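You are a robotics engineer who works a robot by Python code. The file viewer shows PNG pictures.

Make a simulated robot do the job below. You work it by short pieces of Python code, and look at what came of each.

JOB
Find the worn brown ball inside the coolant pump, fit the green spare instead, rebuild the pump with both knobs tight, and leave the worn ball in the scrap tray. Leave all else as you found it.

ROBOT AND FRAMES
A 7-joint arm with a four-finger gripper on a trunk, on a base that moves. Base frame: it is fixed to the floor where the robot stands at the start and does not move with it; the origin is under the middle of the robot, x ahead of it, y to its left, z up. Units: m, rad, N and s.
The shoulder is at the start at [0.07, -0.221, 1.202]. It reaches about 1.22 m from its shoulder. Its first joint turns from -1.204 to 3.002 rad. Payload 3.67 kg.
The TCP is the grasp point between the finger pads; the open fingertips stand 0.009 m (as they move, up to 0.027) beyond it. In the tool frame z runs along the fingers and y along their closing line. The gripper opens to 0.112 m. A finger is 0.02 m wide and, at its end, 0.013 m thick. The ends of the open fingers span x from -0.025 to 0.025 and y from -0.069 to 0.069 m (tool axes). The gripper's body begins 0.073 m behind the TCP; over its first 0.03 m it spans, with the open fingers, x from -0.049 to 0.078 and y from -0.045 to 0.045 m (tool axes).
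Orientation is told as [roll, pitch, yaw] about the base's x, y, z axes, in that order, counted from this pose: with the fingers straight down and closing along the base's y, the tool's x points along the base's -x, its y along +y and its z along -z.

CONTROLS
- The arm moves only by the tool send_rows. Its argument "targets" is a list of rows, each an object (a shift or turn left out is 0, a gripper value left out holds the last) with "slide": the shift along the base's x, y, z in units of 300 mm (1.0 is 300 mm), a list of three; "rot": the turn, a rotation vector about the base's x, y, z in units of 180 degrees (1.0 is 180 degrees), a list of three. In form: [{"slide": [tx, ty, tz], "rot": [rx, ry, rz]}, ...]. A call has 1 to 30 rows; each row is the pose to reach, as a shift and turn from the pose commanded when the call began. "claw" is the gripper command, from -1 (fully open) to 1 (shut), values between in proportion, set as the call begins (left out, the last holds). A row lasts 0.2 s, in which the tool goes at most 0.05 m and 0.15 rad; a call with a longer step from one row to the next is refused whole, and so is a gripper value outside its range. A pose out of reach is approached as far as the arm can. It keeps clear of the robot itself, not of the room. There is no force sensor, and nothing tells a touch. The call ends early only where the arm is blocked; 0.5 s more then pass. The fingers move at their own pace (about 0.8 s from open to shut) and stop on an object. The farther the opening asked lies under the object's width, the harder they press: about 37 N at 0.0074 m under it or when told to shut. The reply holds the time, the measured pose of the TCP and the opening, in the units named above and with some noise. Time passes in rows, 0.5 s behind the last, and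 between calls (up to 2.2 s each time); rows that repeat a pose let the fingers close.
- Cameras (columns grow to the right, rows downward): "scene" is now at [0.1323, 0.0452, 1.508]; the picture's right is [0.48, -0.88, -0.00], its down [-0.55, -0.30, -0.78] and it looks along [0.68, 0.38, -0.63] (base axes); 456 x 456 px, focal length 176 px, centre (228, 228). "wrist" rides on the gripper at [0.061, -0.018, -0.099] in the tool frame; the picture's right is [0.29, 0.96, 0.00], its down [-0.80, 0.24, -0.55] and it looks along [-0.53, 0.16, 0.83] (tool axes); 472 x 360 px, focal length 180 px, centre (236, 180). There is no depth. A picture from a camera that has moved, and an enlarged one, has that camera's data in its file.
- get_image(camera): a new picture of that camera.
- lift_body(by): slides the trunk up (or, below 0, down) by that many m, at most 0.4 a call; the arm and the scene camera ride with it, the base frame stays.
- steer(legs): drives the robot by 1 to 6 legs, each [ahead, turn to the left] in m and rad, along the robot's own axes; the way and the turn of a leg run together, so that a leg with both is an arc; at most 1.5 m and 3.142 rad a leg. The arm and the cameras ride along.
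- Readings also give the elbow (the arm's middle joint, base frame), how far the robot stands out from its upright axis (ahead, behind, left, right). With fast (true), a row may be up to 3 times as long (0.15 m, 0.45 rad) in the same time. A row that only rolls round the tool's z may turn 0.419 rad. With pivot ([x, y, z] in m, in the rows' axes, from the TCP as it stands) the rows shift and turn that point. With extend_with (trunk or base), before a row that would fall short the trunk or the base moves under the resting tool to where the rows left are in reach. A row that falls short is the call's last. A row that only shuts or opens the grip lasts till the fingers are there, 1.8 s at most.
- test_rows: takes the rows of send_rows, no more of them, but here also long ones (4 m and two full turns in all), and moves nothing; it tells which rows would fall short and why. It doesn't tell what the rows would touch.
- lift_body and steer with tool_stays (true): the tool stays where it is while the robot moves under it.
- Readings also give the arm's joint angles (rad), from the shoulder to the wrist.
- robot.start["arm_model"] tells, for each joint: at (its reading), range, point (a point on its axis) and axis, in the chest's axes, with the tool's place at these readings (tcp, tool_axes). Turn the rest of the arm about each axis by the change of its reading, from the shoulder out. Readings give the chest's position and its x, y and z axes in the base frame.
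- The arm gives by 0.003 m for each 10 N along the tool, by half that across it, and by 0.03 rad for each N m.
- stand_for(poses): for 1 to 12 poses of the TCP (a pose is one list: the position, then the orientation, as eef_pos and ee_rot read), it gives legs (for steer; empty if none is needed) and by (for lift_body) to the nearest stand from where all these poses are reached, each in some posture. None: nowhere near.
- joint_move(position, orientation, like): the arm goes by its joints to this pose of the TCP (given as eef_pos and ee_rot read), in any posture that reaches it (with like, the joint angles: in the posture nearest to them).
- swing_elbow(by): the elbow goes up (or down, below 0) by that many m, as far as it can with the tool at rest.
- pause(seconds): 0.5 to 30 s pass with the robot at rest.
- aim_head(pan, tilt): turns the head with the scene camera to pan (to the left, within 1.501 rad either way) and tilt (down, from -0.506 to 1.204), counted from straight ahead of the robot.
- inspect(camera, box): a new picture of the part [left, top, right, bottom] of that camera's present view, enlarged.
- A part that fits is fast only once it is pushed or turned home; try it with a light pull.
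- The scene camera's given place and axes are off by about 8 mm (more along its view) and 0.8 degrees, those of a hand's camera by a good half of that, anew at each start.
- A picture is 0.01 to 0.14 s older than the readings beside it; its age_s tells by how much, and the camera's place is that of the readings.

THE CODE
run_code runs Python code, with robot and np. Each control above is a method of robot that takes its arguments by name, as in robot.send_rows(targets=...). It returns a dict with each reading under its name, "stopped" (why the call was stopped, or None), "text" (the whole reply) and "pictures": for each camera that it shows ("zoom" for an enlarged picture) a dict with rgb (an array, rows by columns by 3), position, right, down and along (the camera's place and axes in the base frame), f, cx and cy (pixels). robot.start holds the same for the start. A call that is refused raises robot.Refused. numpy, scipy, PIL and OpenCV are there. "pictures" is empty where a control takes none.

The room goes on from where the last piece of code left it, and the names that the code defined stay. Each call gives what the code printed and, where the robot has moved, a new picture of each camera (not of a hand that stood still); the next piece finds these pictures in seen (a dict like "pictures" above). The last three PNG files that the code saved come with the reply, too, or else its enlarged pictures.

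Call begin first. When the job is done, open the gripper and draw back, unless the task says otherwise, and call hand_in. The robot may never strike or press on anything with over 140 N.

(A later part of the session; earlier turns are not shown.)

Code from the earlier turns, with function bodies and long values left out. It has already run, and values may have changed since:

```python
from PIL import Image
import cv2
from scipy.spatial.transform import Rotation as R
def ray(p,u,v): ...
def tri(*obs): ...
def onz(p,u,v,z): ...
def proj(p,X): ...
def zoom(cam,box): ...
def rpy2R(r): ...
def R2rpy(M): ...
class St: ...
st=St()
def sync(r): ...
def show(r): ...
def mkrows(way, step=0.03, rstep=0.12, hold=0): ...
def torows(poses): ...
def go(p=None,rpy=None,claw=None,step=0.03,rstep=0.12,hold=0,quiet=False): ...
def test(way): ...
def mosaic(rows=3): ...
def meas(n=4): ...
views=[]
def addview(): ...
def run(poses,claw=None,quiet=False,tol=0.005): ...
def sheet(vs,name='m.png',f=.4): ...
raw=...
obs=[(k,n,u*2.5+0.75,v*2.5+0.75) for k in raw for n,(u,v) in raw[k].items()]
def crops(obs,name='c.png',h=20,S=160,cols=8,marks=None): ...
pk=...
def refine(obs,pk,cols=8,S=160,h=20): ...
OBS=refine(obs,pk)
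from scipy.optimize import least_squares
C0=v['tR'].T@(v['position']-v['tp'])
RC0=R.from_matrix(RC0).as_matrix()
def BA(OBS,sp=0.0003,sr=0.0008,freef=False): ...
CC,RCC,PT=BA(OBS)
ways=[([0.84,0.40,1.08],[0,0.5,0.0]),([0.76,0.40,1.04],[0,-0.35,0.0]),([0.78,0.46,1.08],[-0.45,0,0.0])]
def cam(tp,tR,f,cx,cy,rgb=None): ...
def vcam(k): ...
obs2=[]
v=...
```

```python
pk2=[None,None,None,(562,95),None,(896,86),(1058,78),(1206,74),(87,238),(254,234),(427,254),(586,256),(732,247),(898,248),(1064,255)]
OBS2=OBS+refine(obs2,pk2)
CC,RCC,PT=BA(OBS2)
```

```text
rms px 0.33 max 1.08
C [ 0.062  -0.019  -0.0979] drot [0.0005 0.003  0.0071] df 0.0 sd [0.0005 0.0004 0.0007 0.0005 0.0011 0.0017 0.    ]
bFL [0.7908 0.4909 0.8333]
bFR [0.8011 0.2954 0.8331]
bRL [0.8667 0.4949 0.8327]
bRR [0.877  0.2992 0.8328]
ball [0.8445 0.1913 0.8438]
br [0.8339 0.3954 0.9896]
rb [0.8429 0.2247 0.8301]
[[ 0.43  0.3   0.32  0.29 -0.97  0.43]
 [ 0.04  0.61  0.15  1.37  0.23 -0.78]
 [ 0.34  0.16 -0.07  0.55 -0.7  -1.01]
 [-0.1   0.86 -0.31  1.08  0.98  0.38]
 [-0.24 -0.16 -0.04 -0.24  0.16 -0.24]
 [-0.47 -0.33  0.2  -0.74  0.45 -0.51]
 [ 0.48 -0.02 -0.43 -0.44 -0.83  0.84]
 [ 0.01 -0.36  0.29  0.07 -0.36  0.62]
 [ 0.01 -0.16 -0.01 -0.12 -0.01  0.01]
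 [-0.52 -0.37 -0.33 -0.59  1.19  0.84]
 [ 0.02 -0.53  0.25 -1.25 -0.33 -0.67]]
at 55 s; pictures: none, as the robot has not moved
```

```python
PC=np.array([0.8339,0.3951,0]);PY=0.0527
ex=np.array([np.cos(PY),np.sin(PY),0]);ey=np.array([-np.sin(PY),np.cos(PY),0]);ez=np.array([0,0,1.])
def W(x,y,z): return PC+ex*x+ey*y+ez*z
def L(X): d=np.array(X)-PC;return np.array([d@ex,d@ey,d[2]]).round(4)
def rect(c,O,a,b,ar,br,ppm=4000,grid=0.01,rgb=None):
    # plane O+a*s+b*t ; s to the right, t upward
    s=np.arange(ar[0],ar[1],np.sign(ar[1]-ar[0])/ppm);t=np.arange(br[1],br[0],-np.sign(br[1]-br[0])/ppm)
    X=O+s[None,:,None]*a+t[:,None,None]*b-c['position']
    z=X@c['along'];u=c['cx']+c['f']*(X@c['right'])/z-0.5;v=c['cy']+c['f']*(X@c['down'])/z-0.5
    im=cv2.remap(c['rgb'] if rgb is None else rgb,u.astype('f4'),v.astype('f4'),cv2.INTER_CUBIC).copy()
    if grid:
        ov=im.copy()
        for g in np.arange(np.ceil(min(ar)/grid),max(ar)/grid)*grid:
            i=int(round(abs(g-ar[0])*ppm));cv2.line(ov,(i,0),(i,im.shape[0]),(0,255,255),1)
        for g in np.arange(np.ceil(min(br)/grid),max(br)/grid)*grid:
            j=int(round(abs(br[1]-g)*ppm));cv2.line(ov,(0,j),(im.shape[1],j),(0,255,255),1)
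        im=cv2.addWeighted(im,0.72,ov,0.28,0)
        for g in np.arange(np.ceil(min(ar)/grid),max(ar)/grid)*grid:
            i=int(round(abs(g-ar[0])*ppm));cv2.putText(im,f'{g*1000:.0f}',(i+1,10),0,0.35,(0,0,255),1)
        for g in np.arange(np.ceil(min(br)/grid),max(br)/grid)*grid:
            j=int(round(abs(br[1]-g)*ppm));cv2.putText(im,f'{g*1000:.0f}',(0,j-1),0,0.35,(0,0,255),1)
    return im
def save(ims,name='r.png',ax=1):
    Image.fromarray(np.concatenate(ims,ax)).save(name)
way=[(W(-0.09,0.07,1.03),[0,-0.6,PY]),(W(-0.09,0.07,0.985),[0,-0.95,PY]),(W(-0.09,-0.07,0.985),[0,-0.95,PY])]
print(test(way))
save([rect(vcam(9),W(0,0,0),ey,ez,(0.12,-0.12),(0.82,1.04)),rect(vcam(9),W(-0.028,0,0),ey,ez,(0.12,-0.12),(0.82,1.04))])
```

```text
would fall short: row 2, 3 (row 2: joint 4 at its end (1 is at the shoulder); short by 0.015 m and 0.122 rad; the last pose is in reach with the trunk moved by -0.35 m; with extend_with the robot looks for a place from which the rows are in reach)
at 55 s; pictures: scene, wrist, r.png
```

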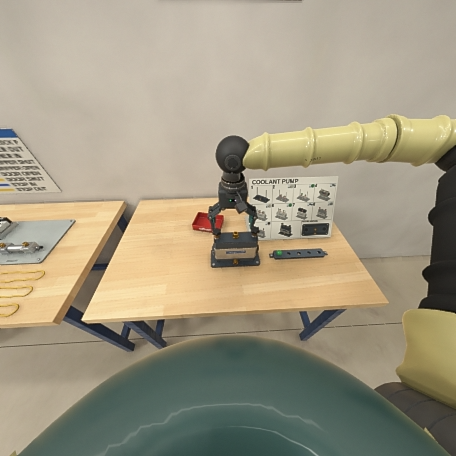

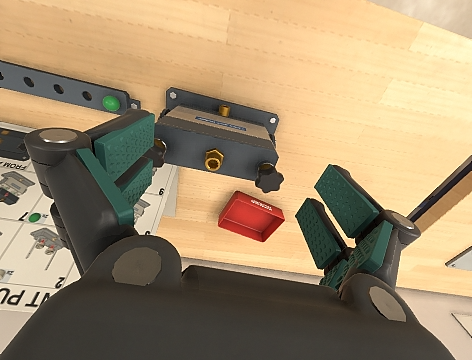

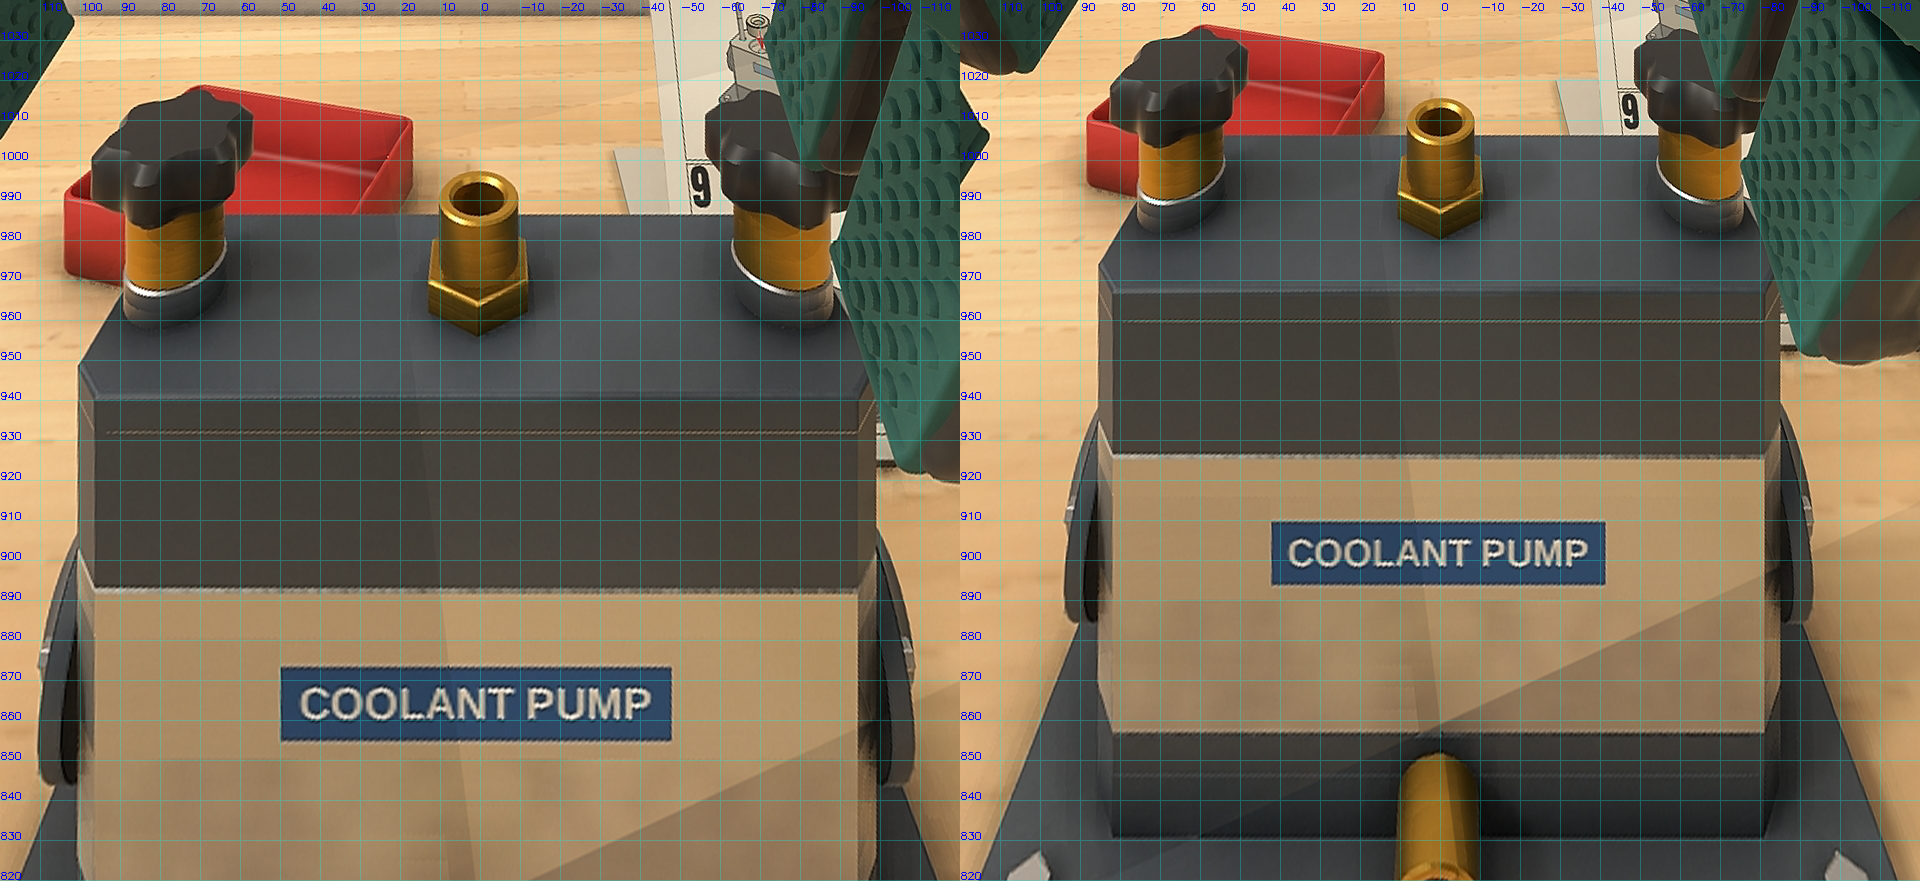

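```python
save([rect(vcam(k),W(0,0,0.967),ey,ex,(0.11,-0.11),(-0.045,0.045)) for k in (8,7,10)],'r.png',0)
save([np.hstack([rect(vcam(k),W(0,s*0.075,1.007),ey,ex,(0.03,-0.03),(-0.03,0.03),ppm=4000) for k in ks]) for s,ks in ((1,(0,3,4,5,7,8,10)),(-1,(1,2,6,7,8,9,10)))],'r2.png',0)
way=[(W(-0.085,0.06,1.03),[0,-0.6,PY]),(W(-0.06,0.06,1.01),[0,-0.75,PY])]
print(test(way))
```

```text
every row is in reach
at 55 s; pictures: scene, wrist, r.png, r2.png
```

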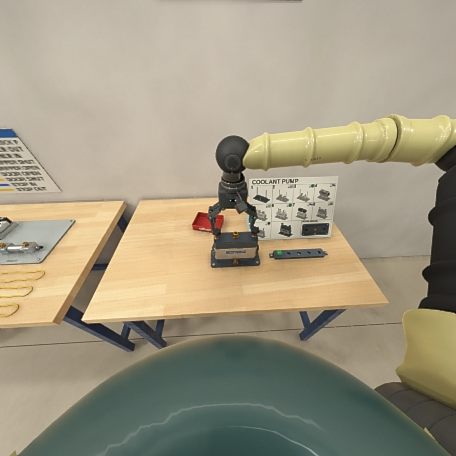

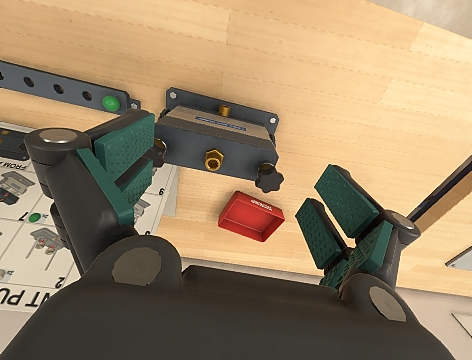

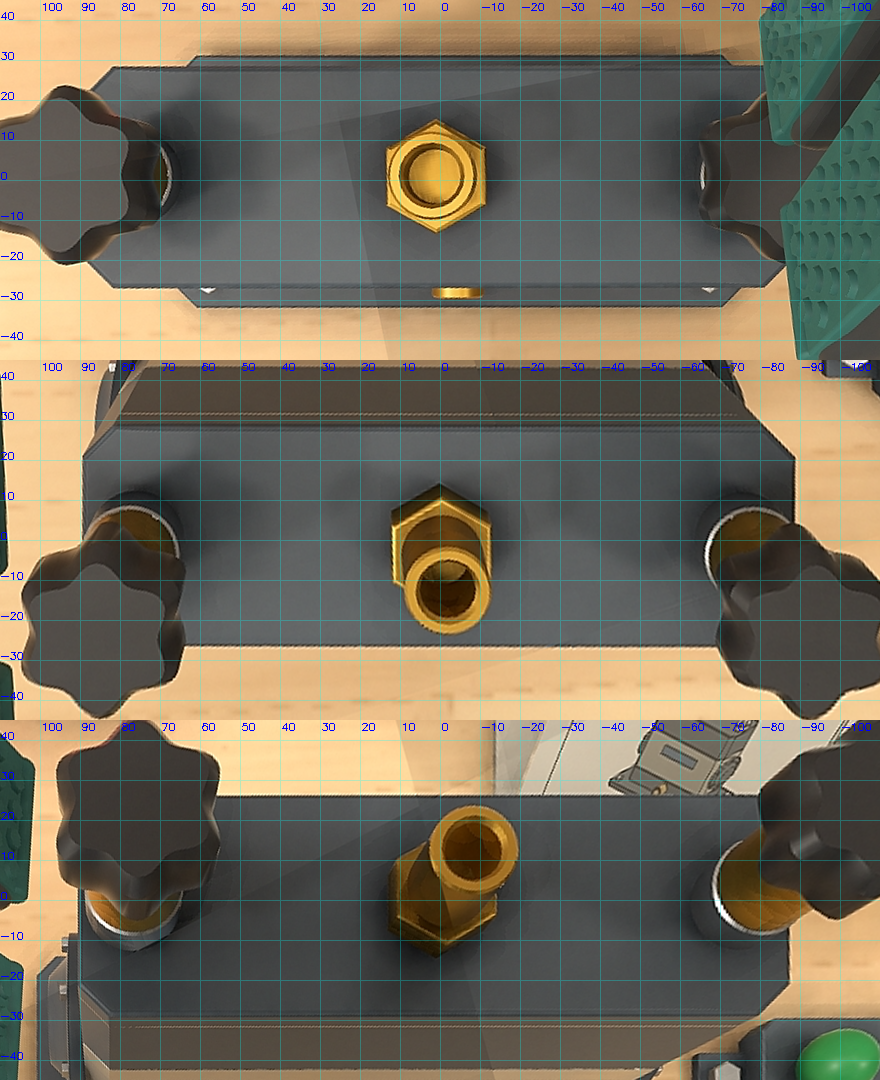

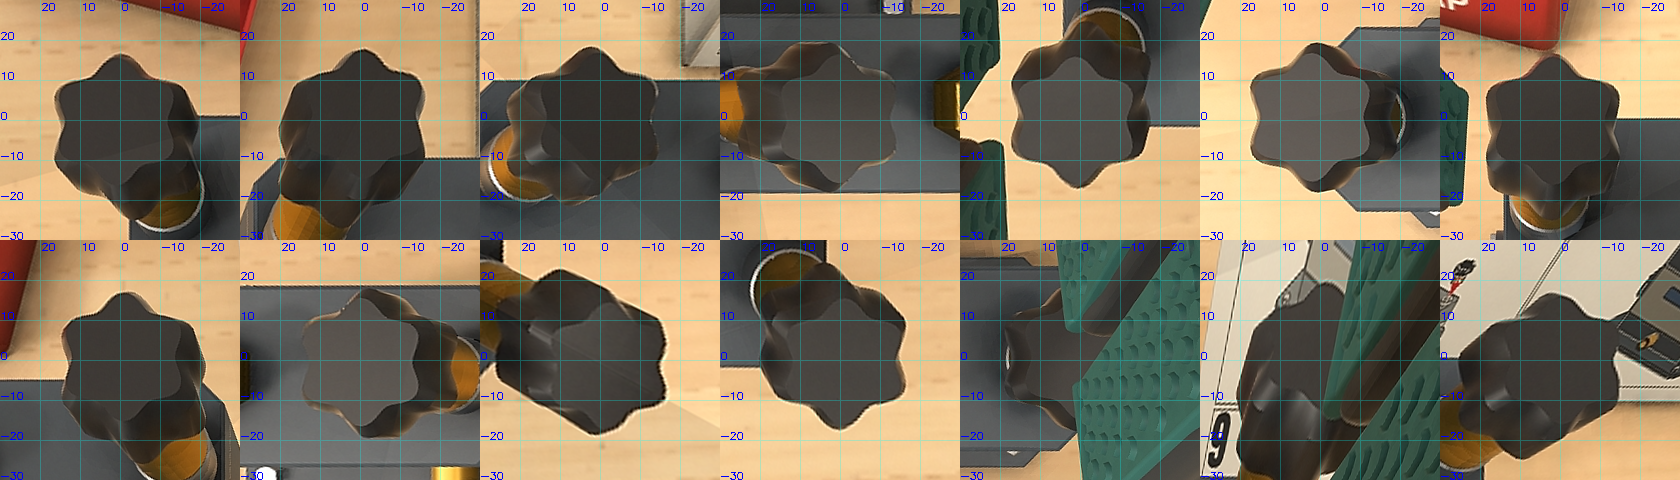

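```python
G={}
ims=[];ims2=[]
for c in (-1,-0.5,-0.2,0.2,0.4,0.6,1.0):
    r=go(claw=c,hold=4,quiet=True)
    g=r['finger_gap'];print(c,g,r['eef_pos'])
    z=zoom('wrist',[100,80,400,309]);G[c]=(g,z)
    tc=cam(np.zeros(3),np.eye(3),z['f'],z['cx'],z['cy'],z['rgb'])
    ims.append(rect(tc,np.array([0,g/2,0]),np.array([1.,0,0]),np.array([0,0,1.]),(-0.035,0.035),(-0.04,0.04),ppm=3500))
    ims2.append(cv2.resize(z['rgb'],None,fx=.8,fy=.8))
save(ims,'r.png',1)
ims2.append(ims2[0]*0)
save([np.hstack(ims2[:4]),np.hstack(ims2[4:])],'r2.png',0)
```

```text
-1 0.1121 [0.7807, 0.4111, 1.1013]
-0.5 0.084 [0.7809, 0.4108, 1.1011]
-0.2 0.0668 [0.7811, 0.4115, 1.1009]
0.2 0.0446 [0.7786, 0.4101, 1.0992]
0.4 0.0341 [0.779, 0.4103, 1.0997]
0.6 0.0218 [0.7801, 0.4109, 1.0999]
1.0 0.0 [0.7786, 0.4114, 1.0998]
at 65 s; pictures: scene, wrist, r.png, r2.png
```

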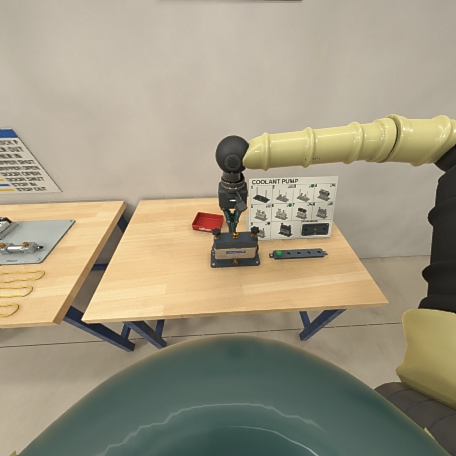

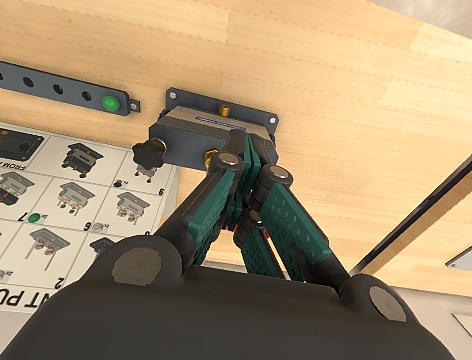

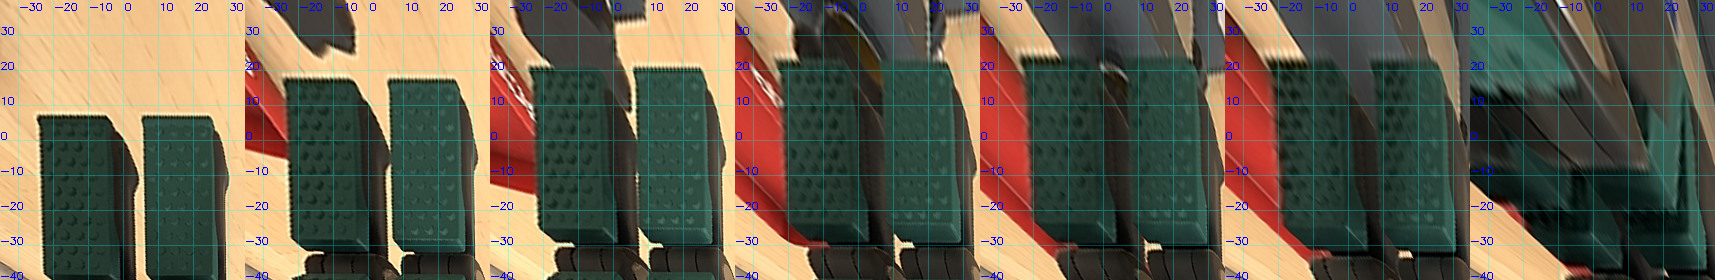

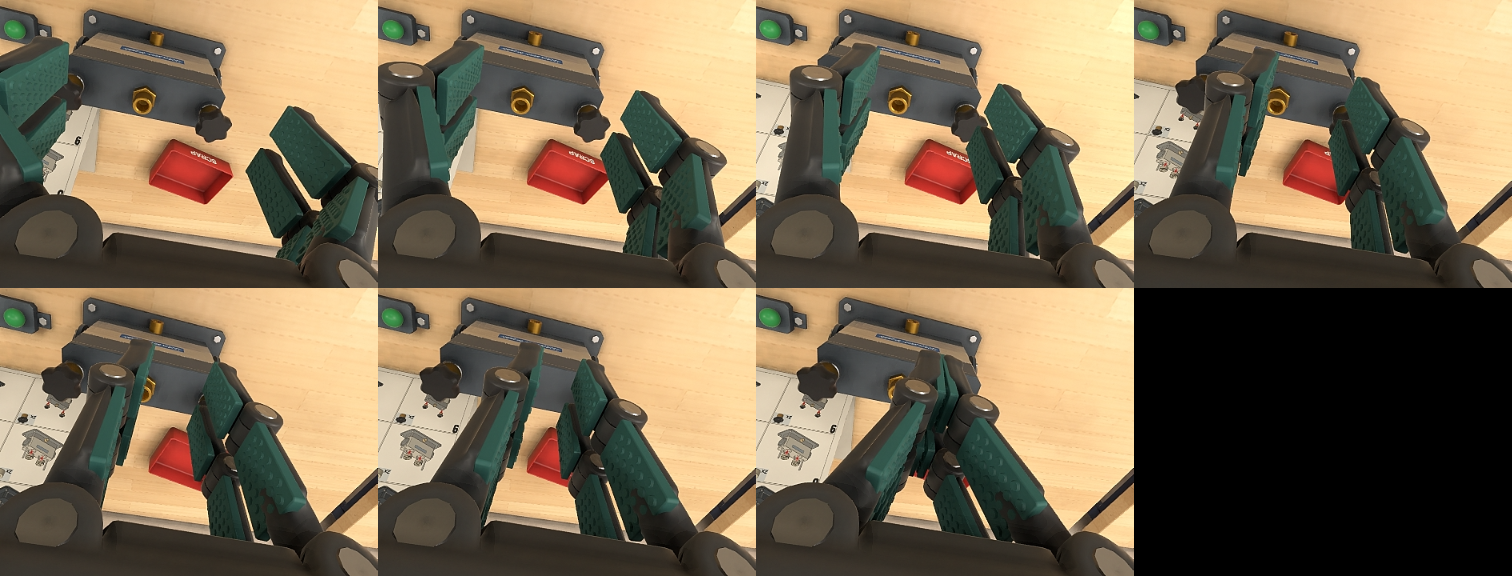

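```python
def cl(g): return float(np.clip(1-g/0.056,-1,1))
def pose(r): return np.array(r['eef_pos']),rpy2R(r['ee_rot'])
def wz(box):
    z=zoom('wrist',box)
    M=np.array([z['right'],z['down'],z['along']]).T
    tR=R.from_matrix(M).as_matrix()@RC0.T;tp=z['position']-tR@C0
    c=cam(tp,tR,z['f'],z['cx'],z['cy'],z['rgb']);c['tp']=tp;c['tR']=tR
    return c
go(claw=-1,hold=4,quiet=True)
ref=None
for i in range(8):
    r=go(hold=1,quiet=True) if i%2==0 else robot.pause(seconds=1.0)
    c=wz([175,130,255,191])
    g=cv2.cvtColor(rect(c,W(0,0,0.9896),ey,ex,(0.012,-0.012),(-0.012,0.012),ppm=8000,grid=0),cv2.COLOR_RGB2GRAY).astype('f4')
    gi=cv2.cvtColor(c['rgb'],cv2.COLOR_RGB2GRAY).astype('f4')[100:280,150:330]
    if ref is None: ref=g;refi=gi
    wn=cv2.createHanningWindow(g.shape[::-1],cv2.CV_32F);wi=cv2.createHanningWindow(gi.shape[::-1],cv2.CV_32F)
    print(r['eef_pos'],r['ee_rot'],r['chest position'],c['tp'].round(4),'world shift mm',(np.array(cv2.phaseCorrelate(ref.copy(),g.copy(),wn)[0])/8).round(2),'px',np.round(cv2.phaseCorrelate(refi.copy(),gi.copy(),wi)[0],2))
```

```text
[0.7784, 0.4111, 1.1] [-0.001, 0.005, 0.006] [0.2179, 0.4183, 1.2091] [0.7778 0.4119 1.1001] world shift mm [0. 0.] px [0. 0.]
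[0.7783, 0.4111, 1.1] [-0.001, 0.005, 0.006] [0.2179, 0.4184, 1.2091] [0.7778 0.4119 1.1   ] world shift mm [0.04 0.  ] px [-0.04  0.07]
[0.7783, 0.4111, 1.1] [-0.001, 0.005, 0.006] [0.2179, 0.4184, 1.2091] [0.7778 0.4119 1.1001] world shift mm [ 0.04 -0.01] px [-0.08  0.07]
[0.7784, 0.4111, 1.1] [-0.001, 0.005, 0.006] [0.2179, 0.4184, 1.2091] [0.7778 0.4119 1.1001] world shift mm [0.05 0.  ] px [-0.07  0.05]
[0.7784, 0.4111, 1.1] [-0.001, 0.005, 0.006] [0.2179, 0.4184, 1.2091] [0.7778 0.4119 1.1001] world shift mm [0.04 0.  ] px [-0.07  0.02]
[0.7784, 0.4111, 1.1] [-0.001, 0.005, 0.006] [0.2179, 0.4184, 1.2091] [0.7778 0.4119 1.1001] world shift mm [0.03 0.  ] px [-0.04  0.01]
[0.7784, 0.4111, 1.1] [-0.001, 0.005, 0.006] [0.2179, 0.4184, 1.2091] [0.7778 0.4119 1.1001] world shift mm [ 0.02 -0.  ] px [-0.02  0.04]
[0.7784, 0.4111, 1.1] [-0.001, 0.005, 0.006] [0.2179, 0.4184, 1.2091] [0.7778 0.4119 1.1001] world shift mm [0.02 0.  ] px [-0.01  0.04]
at 73 s; pictures: scene, wrist, 242_zoom.png, 244_zoom.png, 246_zoom.png
```

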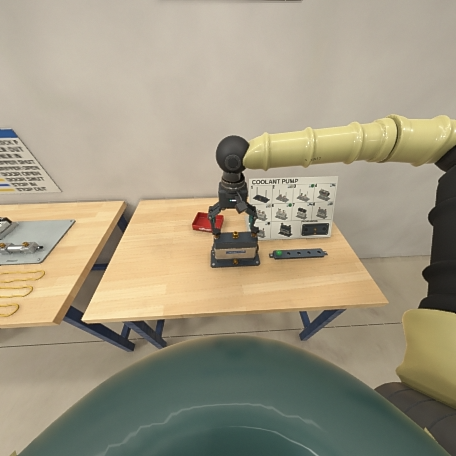

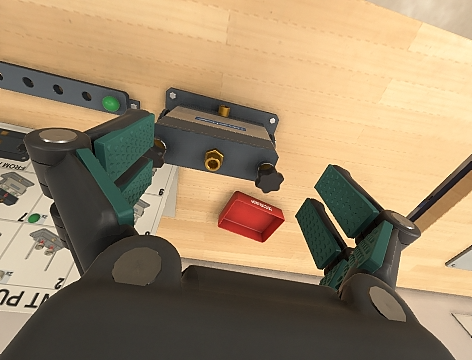

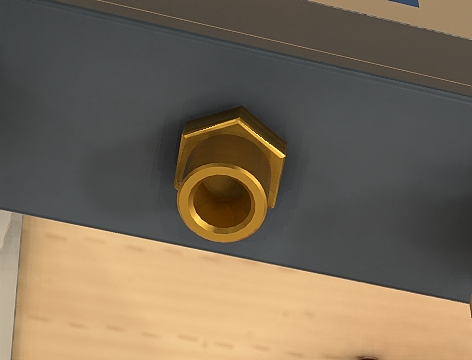

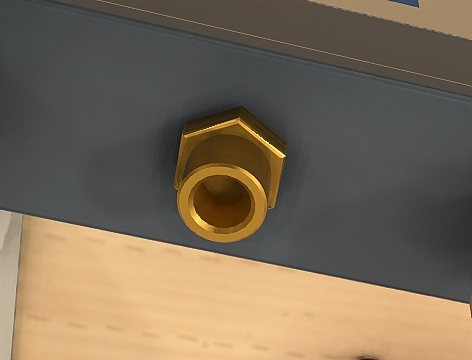

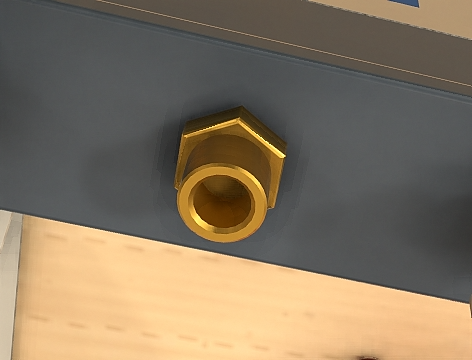

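```python
for V in views:
    V.setdefault('rp',V['tp']);V.setdefault('rR',V['tR'])
Cs=np.array([V['rR'].T@(V['position']-V['rp']) for V in views]);print((Cs*1000).round(1))
Rs=R.from_matrix(np.array([V['rR'].T@np.array([V['right'],V['down'],V['along']]).T for V in views]))
print(((Rs*Rs.mean().inv()).as_rotvec()*1000).round(1))
C0=Cs.mean(0);RC0=Rs.mean().as_matrix()
for V in views:
    V['tR']=R.from_matrix(np.array([V['right'],V['down'],V['along']]).T).as_matrix()@RC0.T;V['tp']=V['position']-V['tR']@C0
    print('pic-cmd',((V['tp']-V['cp'])*1000).round(1),(R.from_matrix(V['tR']@V['cR'].T).as_rotvec()*1000).round(1),'read-cmd',((V['rp']-V['cp'])*1000).round(1),(R.from_matrix(V['rR']@V['cR'].T).as_rotvec()*1000).round(1))
CC2,RCC2,PT2=BA(OBS2)
```

```text
[[  59.   -18.7 -100.5]
 [  59.7  -18.5  -99.7]
 [  60.4  -19.8 -100.6]
 [  60.8  -16.8  -99.6]
 [  61.5  -17.9 -100.7]
 [  61.3  -16.9 -100.4]
 [  62.2  -17.1  -99.8]
 [  62.1  -18.4 -100.7]
 [  61.   -18.5 -100.2]
 [  60.5  -18.   -98.8]
 [  58.   -20.  -100.3]]
[[-1.5  1.3 -0.6]
 [-1.1 -1.5  1. ]
 [ 2.   0.6  1.8]
 [-1.  -0.1 -0.5]
 [-0.5  0.2  2.6]
 [ 1.9 -0.2  0.8]
 [-0.2 -1.  -1.6]
 [ 0.5 -0.9 -2.8]
 [-0.5 -0.5  0.3]
 [-0.2  1.1 -1.1]
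 [ 0.7  1.   0.2]]
pic-cmd [ 0.9 -1.9 -1.4] [ 0.4  1.3 -0.4] read-cmd [-0.5 -1.7 -1.8] [-1. -0. -1.]
pic-cmd [ 0.7 -0.5 -1. ] [-3.7 -3.2 -1. ] read-cmd [-0.3 -1.  -0.6] [-5.5 -2.6  0. ]
pic-cmd [-21.1  11.3  -8.7] [  -0.9   -0.7 -146.8] read-cmd [-22.8  12.   -9.1] [   0.4    0.9 -145. ]
pic-cmd [-20.4  12.3  -9.5] [  -3.5   -5.  -143.5] read-cmd [-21.2  11.   -9. ] [  -4.3   -4.3 -144. ]
pic-cmd [-0.9  2.1  0.9] [ 3.8  5.5 -0.6] read-cmd [-0.6  1.3  0.3] [3.4 5.8 2. ]
pic-cmd [ 0.4  1.4 -0.3] [ 3.7 -3.2  1.2] read-cmd [-0.8  0.8 -0.6] [ 3.9 -5.1  2. ]
pic-cmd [-0.5  1.1 -0.2] [ 5.7 -2.7  5.6] read-cmd [-2.4  0.7  0. ] [ 6.6 -3.2  4. ]
pic-cmd [0.4 1.  0.5] [ 3.  -4.8  6.8] read-cmd [-1.1  0.8 -0.1] [ 2.6 -5.8  4. ]
pic-cmd [-0.5  1.1  0.9] [5.6 0.9 4. ] read-cmd [-0.2  1.3  0.6] [5.3 1.4 4.5]
pic-cmd [ 0.8  1.6 -1. ] [-1.3 10.1  4.7] read-cmd [0.2 1.3 0.3] [-0.9  9.   3.6]
pic-cmd [ 0.7  0.  -0.1] [ 0.3  4.8 -1.7] read-cmd [-1.8  1.6 -1.1] [ 1.  4. -1.]
rms px 0.345 max 1.1
C [ 0.0623 -0.019  -0.1004] drot [-0.0008  0.0045  0.0055] df 0.0 sd [0.0005 0.0004 0.0007 0.0005 0.0011 0.0017 0.    ]
bFL [0.7916 0.4914 0.834 ]
bFR [0.8022 0.295  0.8339]
bRL [0.8678 0.4957 0.834 ]
bRR [0.8786 0.2989 0.8335]
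ball [0.846  0.1904 0.8444]
br [0.8351 0.3954 0.9912]
rb [0.8443 0.224  0.8307]
[[ 0.2   0.31  0.14 -0.04 -0.9   0.31]
 [-0.03 -0.22  0.2  -0.15  0.38 -0.83]
 [-0.12  0.38 -0.21  1.01  0.07 -0.29]
 [-0.4   0.18 -0.04  0.21  1.17 -0.32]
 [ 0.53 -0.06 -0.12 -0.34 -0.67  0.88]
 [-0.27 -0.11 -0.   -0.26 -0.14 -0.33]
 [ 0.05  0.35 -0.35  0.28 -0.31  0.19]
 [ 0.19 -0.18  0.09  0.29 -0.53 -0.04]
 [ 0.35 -0.06 -0.   -0.04 -0.25  0.02]
 [ 0.41 -0.65  0.71 -0.35 -0.25  0.21]
 [-0.9   0.06 -0.43  0.01  0.71 -0.34]]
at 73 s; pictures: none, as the robot has not moved
```

```python
for V in views:
    V['pp']=V['tp'];V['pR']=V['tR']
    V['tp']=(V['pp']+V['rp'])/2;V['tR']=R.from_matrix(np.array([V['pR'],V['rR']])).mean().as_matrix()
CC,RCC,PT=BA(OBS2,sp=0.0005,sr=0.0008)
B=np.array([PT[n] for n in ['bFL','bFR','bRL','bRR']])
PC=np.r_[B.mean(0)[:2],0];d=B[0]+B[2]-B[1]-B[3];PY=np.arctan2(-d[0],d[1]);print(PC,PY)
ex=np.array([np.cos(PY),np.sin(PY),0]);ey=np.array([-np.sin(PY),np.cos(PY),0])
for n in PT: print(n,L(PT[n]))
def wz(box):
    z=zoom('wrist',box)
    M=np.array([z['right'],z['down'],z['along']]).T
    tR=R.from_matrix(M).as_matrix()@RC0.T;tp=z['position']-tR@C0
    rp,rR=pose(st.last)
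    if np.linalg.norm(rp-tp)<0.004:
        tp=(tp+rp)/2;tR=R.from_matrix(np.array([tR,rR])).mean().as_matrix()
    c=cam(tp,tR,z['f'],z['cx'],z['cy'],z['rgb']);c['tp']=tp;c['tR']=tR
    return c
for s_ in (1,-1):
    k=W(0,s_*0.075,1.017)
    print(test([(k+[0,0,0.06],[0,0,PY]),(k,[0,0,PY+np.pi/3]),(k,[0,0,PY-1.5]),(k,[0,0,PY-3]),(k,[0,0,PY-4*np.pi/3])]))
r=go(W(0,0.075,1.07),[0,0,PY],claw=cl(0.055));print(r['text'])
```

```text
rms px 0.286 max 0.7
C [ 0.0624 -0.0189 -0.0992] drot [-0.0009  0.0038  0.0064] df 0.0 sd [0.0007 0.0004 0.001  0.0005 0.0012 0.002  0.    ]
bFL [0.7912 0.4912 0.8338]
bFR [0.8016 0.2952 0.8337]
bRL [0.8672 0.4953 0.8335]
bRR [0.8777 0.2991 0.8333]
ball [0.8451 0.1909 0.8443]
br [0.8345 0.3954 0.9905]
rb [0.8435 0.2244 0.8306]
[[ 0.37  0.35  0.33  0.01 -0.67  0.33]
 [ 0.02  0.24  0.17  0.48  0.37 -0.78]
 [ 0.12  0.39 -0.29  0.56 -0.16 -0.64]
 [-0.36  0.72 -0.16  0.27  0.79 -0.06]
 [ 0.23 -0.17 -0.19 -0.19 -0.14  0.29]
 [-0.45 -0.31  0.07 -0.27 -0.07 -0.26]
 [ 0.33  0.19 -0.59 -0.28 -0.3   0.51]
 [ 0.17 -0.33  0.35  0.43 -0.37  0.18]
 [ 0.23 -0.16 -0.01 -0.04 -0.06  0.01]
 [-0.09 -0.63  0.31 -0.27  0.37  0.83]
 [-0.57 -0.29  0.   -0.57 -0.01 -0.52]]
[0.83445159 0.39521237 0.        ] 0.05310404584055817
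bFL [-0.0381  0.0981  0.8338]
bFR [-0.0381 -0.0981  0.8337]
bRL [0.0381 0.0982 0.8335]
bRR [ 0.0381 -0.0983  0.8333]
ball [-2.000e-04 -2.046e-01  8.443e-01]
br [0.000e+00 2.000e-04 9.905e-01]
rb [-0.     -0.1711  0.8306]
would fall short: row 5 (row 5: joint 7 at its end (1 is at the shoulder); short by 0.0 m and 0.733 rad; another posture of the arm reaches the last pose; with extend_with the robot looks for a place from which the rows are in reach)
would fall short: row 5 (row 5: joint 7 at its end (1 is at the shoulder); short by 0.0 m and 0.925 rad; another posture of the arm reaches the last pose; with extend_with the robot looks for a place from which the rows are in reach)
t 74.3 pos [0.8306, 0.4701, 1.0703] rot [0.002, 0.007, 0.051] gap 0.0551 stop None q [1.904, 0.504, 1.365, 1.997, 1.829, 1.417, -1.707]
   err [ 0.1 -0.   0.3] mm [ 0.002  0.007 -0.002]
time: 74.3
eef_pos: [0.8306, 0.4701, 1.0703]
ee_rot: [0.002, 0.007, 0.051]
finger_gap: 0.0551
joint angles: [1.904, 0.504, 1.365, 1.997, 1.829, 1.417, -1.707]
elbow: [0.7565, 0.0007, 1.357]
joints allow a turn about the tool's z of: [5.411, -1.222]
trunk travel left (down, up): [-0.657, 0.183]
robot x, y, heading: [0.22, 0.4171, 0.045]
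stands out: [0.664, 0.28, 0.3, 0.524]
chest position: [0.2178, 0.4179, 1.2091]
chest axes: [[0.999, 0.0453, 0.0], [-0.0453, 0.999, 0.0007], [0.0, -0.0007, 1.0]]
head pan, tilt: [-0.051, 0.798]
at 74 s; pictures: scene, wrist
```

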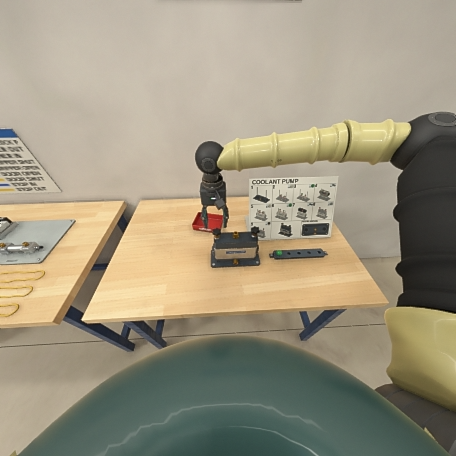

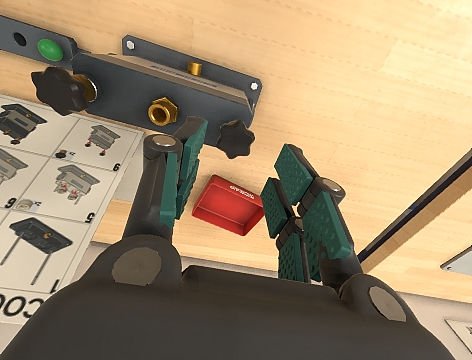

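```python
def turn(d,dz=0,claw=None,rstep=0.15,hold=0,quiet=False):
    n=max(1,int(np.ceil(abs(d)/rstep)))
    P=[(st.p+np.array([0,0,dz*i/n]),R.from_rotvec([0,0,d*i/n]).as_matrix()@st.R) for i in range(1,n+1)]
    return run(P+[P[-1]]*hold,claw,quiet)
turn(-np.pi,rstep=0.3)
r=go(W(0,0.075,1.019),step=0.015)
c=wz([170,110,310,217])
save([rect(c,W(0,0.075,1.008),ey,ex,(0.03,-0.03),(-0.03,0.03),ppm=8000,grid=0.005),rect(c,W(0,0.075,0),ey,ez,(0.03,-0.03),(0.955,1.015),ppm=8000,grid=0.005)])
```

```text
t 77.4 pos [0.8282, 0.4714, 1.0704] rot [-0.002, 0.004, -3.09] gap 0.0551 stop None q [2.176, 0.417, 1.054, 2.005, 2.002, 1.15, 1.344]
   err [-2.3  1.3  0.4] mm [ 0.002 -0.004 -0.002]
t 78.7 pos [0.8297, 0.4715, 1.0192] rot [-0.003, 0.002, -3.087] gap 0.0551 stop None q [2.124, 0.394, 1.009, 2.016, 1.934, 1.086, 1.374]
   err [-0.8  1.4  0.2] mm [ 0.003 -0.002  0.001]
at 79 s; pictures: scene, wrist, r.png
```

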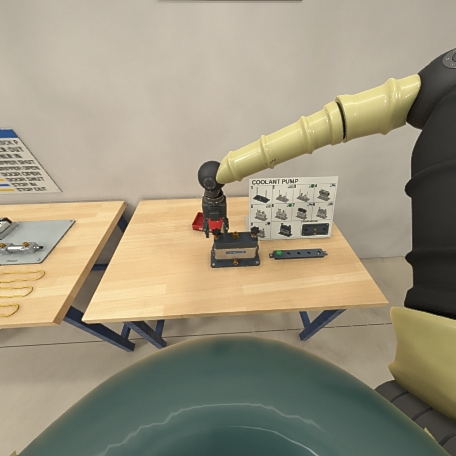

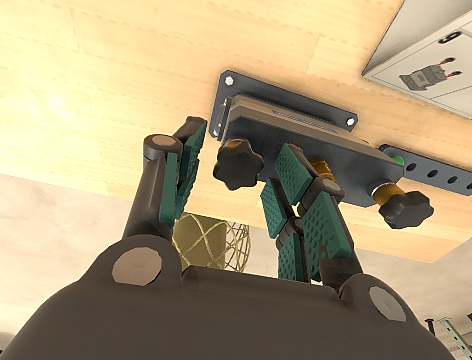

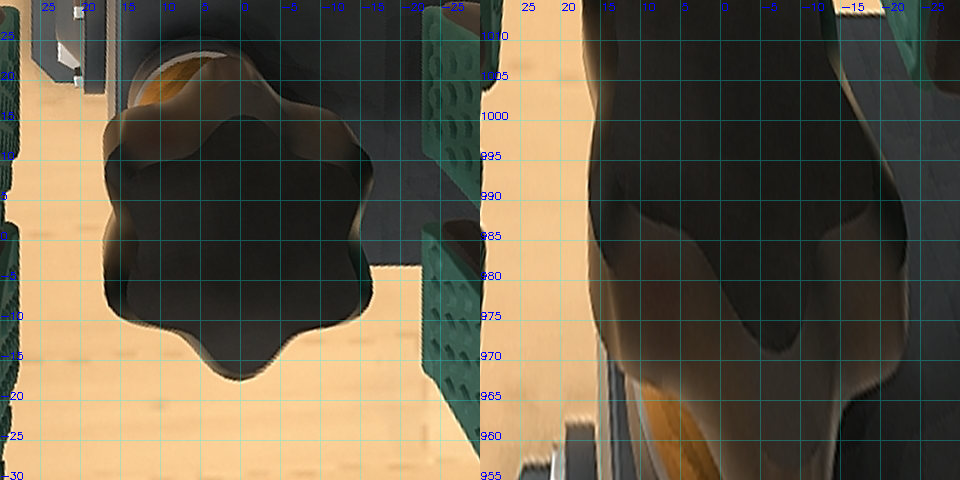

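```python
r=go(claw=1,hold=4)
for i in range(6):
    r=turn(0.05,rstep=0.05)
```

```text
t 80.1 pos [0.83, 0.471, 1.0194] rot [-0.005, 0.002, -3.087] gap 0.0357 stop None q [2.126, 0.396, 1.009, 2.016, 1.934, 1.086, 1.372]
   err [-0.5  0.9  0.4] mm [ 0.005 -0.002  0.001]
t 80.6 pos [0.83, 0.471, 1.0195] rot [-0.005, 0.005, -3.049] gap 0.0357 stop None q [2.122, 0.398, 1.012, 2.016, 1.93, 1.089, 1.337]
   err [-0.5  0.9  0.5] mm [ 0.005 -0.004 -0.01 ]
t 81.1 pos [0.83, 0.471, 1.0195] rot [-0.004, 0.004, -2.994] gap 0.0357 stop None q [2.114, 0.403, 1.023, 2.016, 1.923, 1.1, 1.288]
   err [-0.5  0.9  0.5] mm [ 0.005 -0.003 -0.006]
t 81.6 pos [0.8299, 0.4721, 1.0202] rot [-0.004, 0.003, -2.945] gap 0.0357 stop None q [2.11, 0.407, 1.028, 2.016, 1.92, 1.103, 1.241]
   err [-0.6  2.   1.2] mm [ 0.005 -0.002 -0.007]
t 82.1 pos [0.8299, 0.4722, 1.0202] rot [-0.003, 0.003, -2.895] gap 0.0357 stop None q [2.105, 0.408, 1.033, 2.016, 1.916, 1.108, 1.192]
   err [-0.6  2.1  1.2] mm [ 0.004 -0.002 -0.007]
t 82.6 pos [0.8299, 0.4722, 1.0202] rot [-0.003, 0.001, -2.846] gap 0.0357 stop None q [2.101, 0.41, 1.038, 2.016, 1.913, 1.114, 1.145]
   err [-0.6  2.1  1.2] mm [ 0.003 -0.    -0.008]
t 83.0 pos [0.8299, 0.4722, 1.0202] rot [-0.004, 0.004, -2.798] gap 0.0357 stop None q [2.096, 0.414, 1.044, 2.016, 1.911, 1.117, 1.098]
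   err [-0.6  2.1  1.2] mm [ 0.005 -0.002 -0.01 ]
at 83 s; pictures: scene, wrist
```

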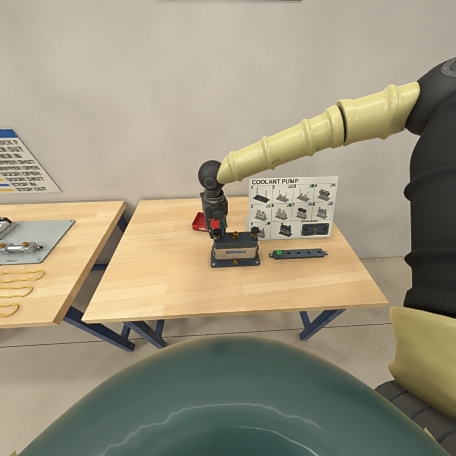

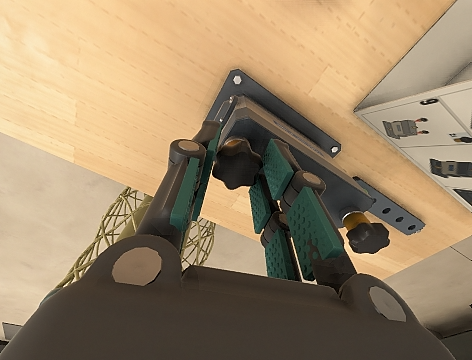

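```python
def toolview(c,zt,h=0.03,ppm=8000):
    tc=cam(np.zeros(3),np.eye(3),c['f'],c['cx'],c['cy'],c['rgb'])
    return rect(tc,np.array([0,0,zt]),np.array([0,1.,0]),np.array([1.,0,0]),(-h,h),(-h,h),ppm=ppm,grid=0.005)
i0=toolview(c,0.011);c1=wz([170,110,310,217]);i1=toolview(c1,0.011)
r=turn(np.pi-0.3,rstep=0.15)
c2=wz([170,110,310,217]);i2=toolview(c2,0.011)
save([i0,i1,i2])
```

```text
t 87.1 pos [0.8298, 0.4723, 1.0207] rot [-0.003, 0.003, 0.056] gap 0.0357 stop None q [1.888, 0.49, 1.281, 2.011, 1.775, 1.337, -1.698]
   err [-0.7  2.2  1.7] mm [-0.003  0.003  0.003]
at 87 s; pictures: scene, wrist, r.png
```

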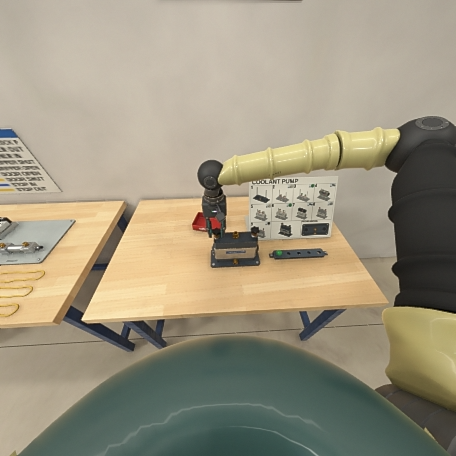

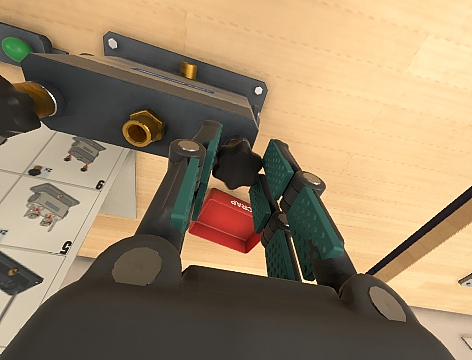

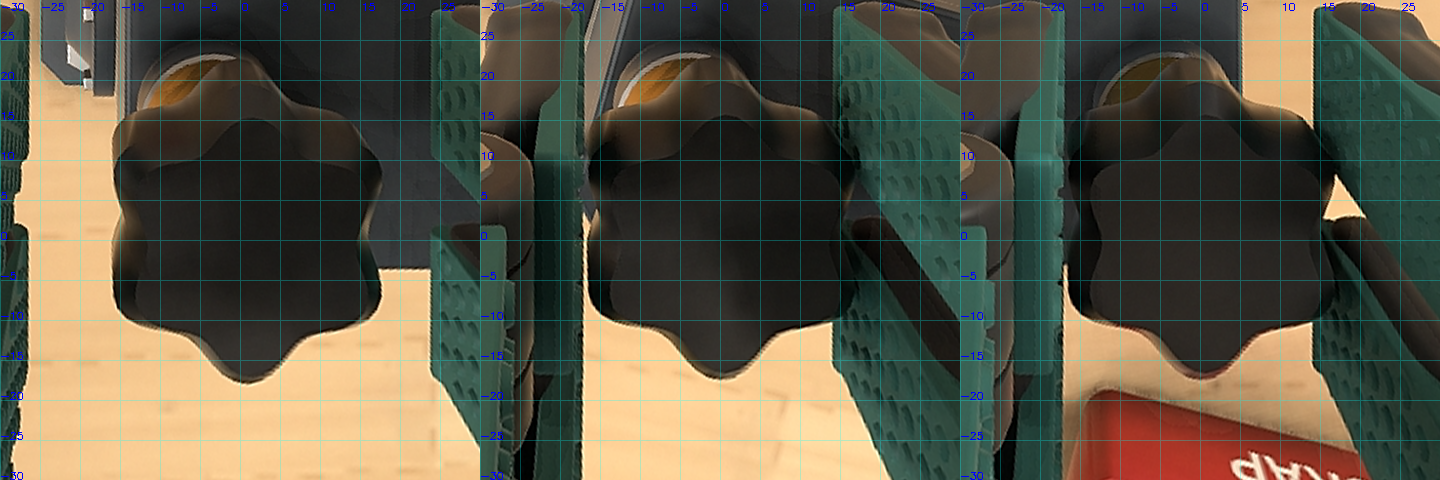

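```python
def pulltest(d=0.004):
    z0=st.last['eef_pos'][2];p=st.p.copy()
    r=go(p+[0,0,d],step=0.002,hold=1,quiet=True);z1=r['eef_pos'][2]
    print('  pull: z',z0,'->',z1,'cmd',st.p[2].round(4))
    return z1-z0,p
dz,p=pulltest(0.005)
```

```text
pull: z 1.0207 -> 1.0207 cmd 1.024
at 88 s; pictures: scene, wrist
```

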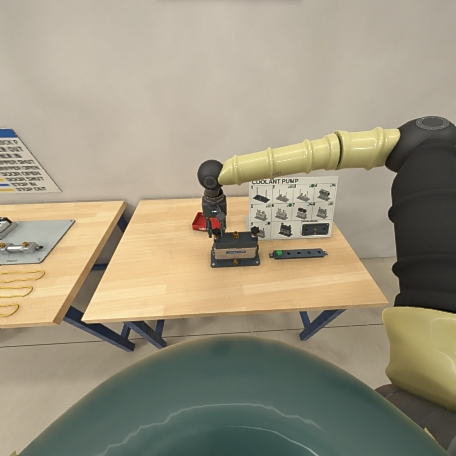

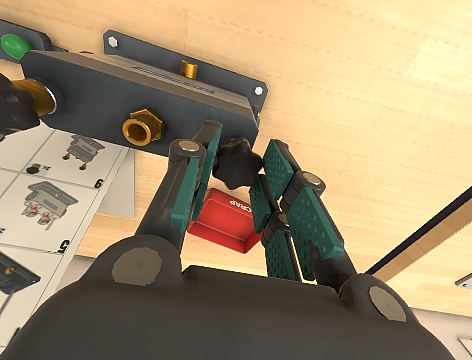

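```python
KL=W(0,0.075,0);KR=W(0,-0.075,0)
def at(K,z): return np.array([K[0],K[1],z])
def unstroke(K,z,rise=0.0015):
    go(at(K,z),step=0.003,quiet=True)
    go(claw=cl(0.055),hold=3,quiet=True)
    turn(-np.pi,rstep=0.35,quiet=True)
    r=go(claw=1,hold=4,quiet=True);z0=r['eef_pos'][2]
    r=turn(np.pi,dz=rise,rstep=0.2,quiet=True);z1=r['eef_pos'][2]
    print('stroke z',z0,z1,'gap',r['finger_gap'],r['eef_pos'],r['ee_rot'])
    d,p=pulltest(0.004)
    return d
zk=1.0205;nL=0.5
for i in range(3):
    d=unstroke(KL,zk);zk+=0.0015;nL+=0.5
    print('turns',nL,'d',d)
    if d>0.0025: break
c=wz([170,110,310,217]);save([toolview(c,0.011)]);zs=zoom('scene',[190,205,266,281])
```

```text
stroke z 1.021 1.0215 gap 0.0355 [0.8294, 0.4714, 1.0215] [-0.001, 0.001, 0.054]
  pull: z 1.0215 -> 1.0215 cmd 1.026
turns 1.0 d 0.0
stroke z 1.0232 1.024 gap 0.0355 [0.8301, 0.472, 1.024] [-0.004, 0.002, 0.054]
  pull: z 1.024 -> 1.024 cmd 1.0275
turns 1.5 d 0.0
stroke z 1.0224 1.0235 gap 0.0355 [0.8302, 0.4722, 1.0235] [-0.003, 0.003, 0.056]
  LARGE err [-0.3  2.1 -5.5] [-0.003  0.003  0.003]
  pull: z 1.0235 -> 1.0235 cmd 1.029
turns 2.0 d 0.0
at 119 s; pictures: scene, wrist, r.png
```

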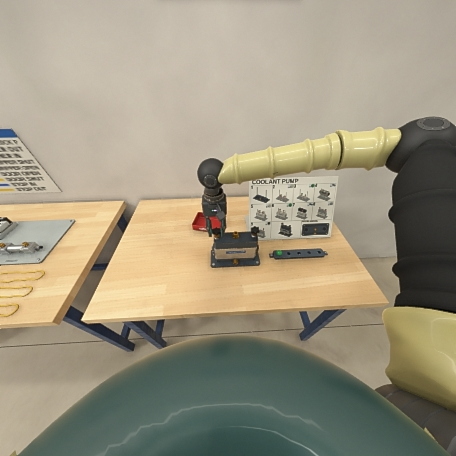

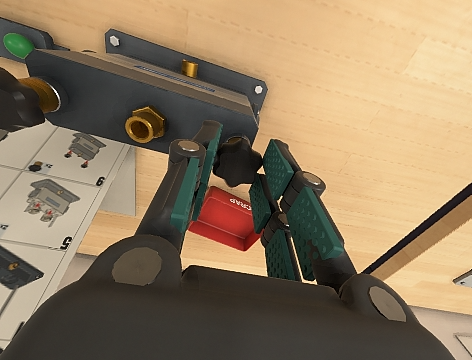

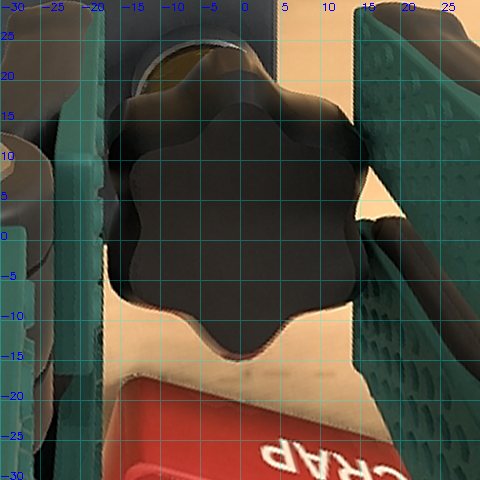

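```python
zk=1.022
for i in range(4):
    d=unstroke(KL,zk,0.001);zk+=0.0007;nL+=0.5
    print('turns',nL,'d',d)
    if d>0.0025: break
c=wz([170,110,310,217]);save([toolview(c,0.011)]);zs=zoom('scene',[190,205,266,281]);Image.fromarray(zs['rgb']).save('s.png')
```

```text
stroke z 1.023 1.0223 gap 0.0356 [0.8288, 0.4705, 1.0223] [-0.003, 0.002, 0.057]
  pull: z 1.0223 -> 1.0223 cmd 1.027
turns 2.5 d 0.0
stroke z 1.0231 1.0247 gap 0.0357 [0.8308, 0.4717, 1.0247] [-0.003, 0.003, 0.056]
  pull: z 1.0247 -> 1.0247 cmd 1.0277
turns 3.0 d 0.0
stroke z 1.0233 1.0237 gap 0.0354 [0.8304, 0.4714, 1.0237] [-0.002, 0.004, 0.053]
  pull: z 1.0237 -> 1.0237 cmd 1.0284
turns 3.5 d 0.0
stroke z 1.0247 1.0247 gap 0.0357 [0.8293, 0.4704, 1.0247] [-0.003, 0.006, 0.056]
  pull: z 1.0247 -> 1.0247 cmd 1.0291
turns 4.0 d 0.0
at 162 s; pictures: scene, wrist, r.png, s.png
```

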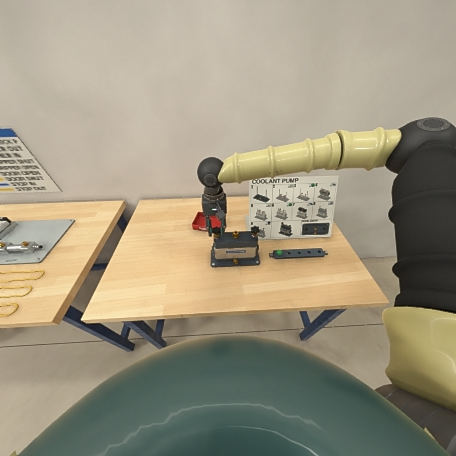

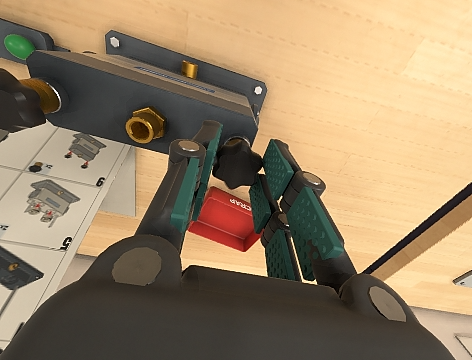

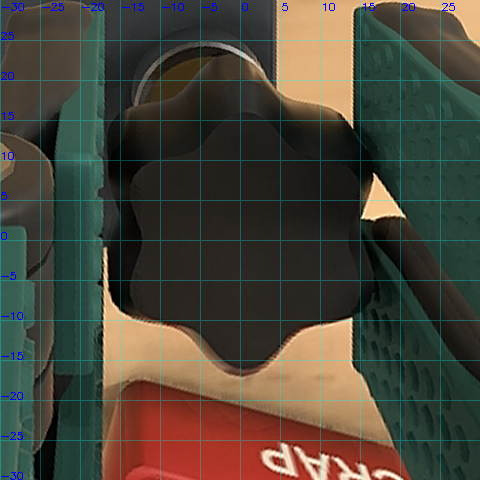

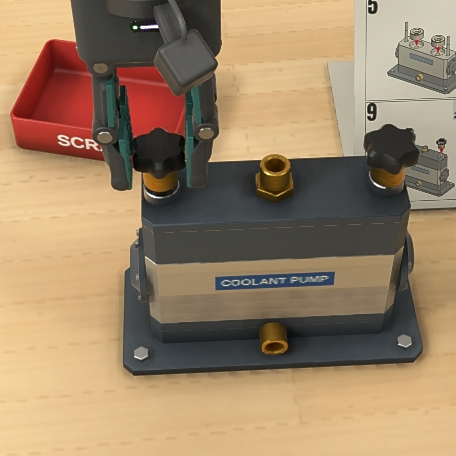

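```python
zk=1.0245
for i in range(6):
    d=unstroke(KL,zk,0.001);zk+=0.000625;nL+=0.5
    print('turns',nL,'d',d)
    if d>0.0025: break
c=wz([170,110,310,217]);save([toolview(c,0.011)]);zs=zoom('scene',[190,205,266,281]);Image.fromarray(zs['rgb']).save('s.png')
```

```text
stroke z 1.024 1.0241 gap 0.036 [0.8295, 0.4712, 1.0241] [0.003, 0.003, 0.058]
  pull: z 1.0241 -> 1.0298 cmd 1.0295
turns 4.5 d 0.005700000000000038
at 173 s; pictures: scene, wrist, r.png, s.png
```

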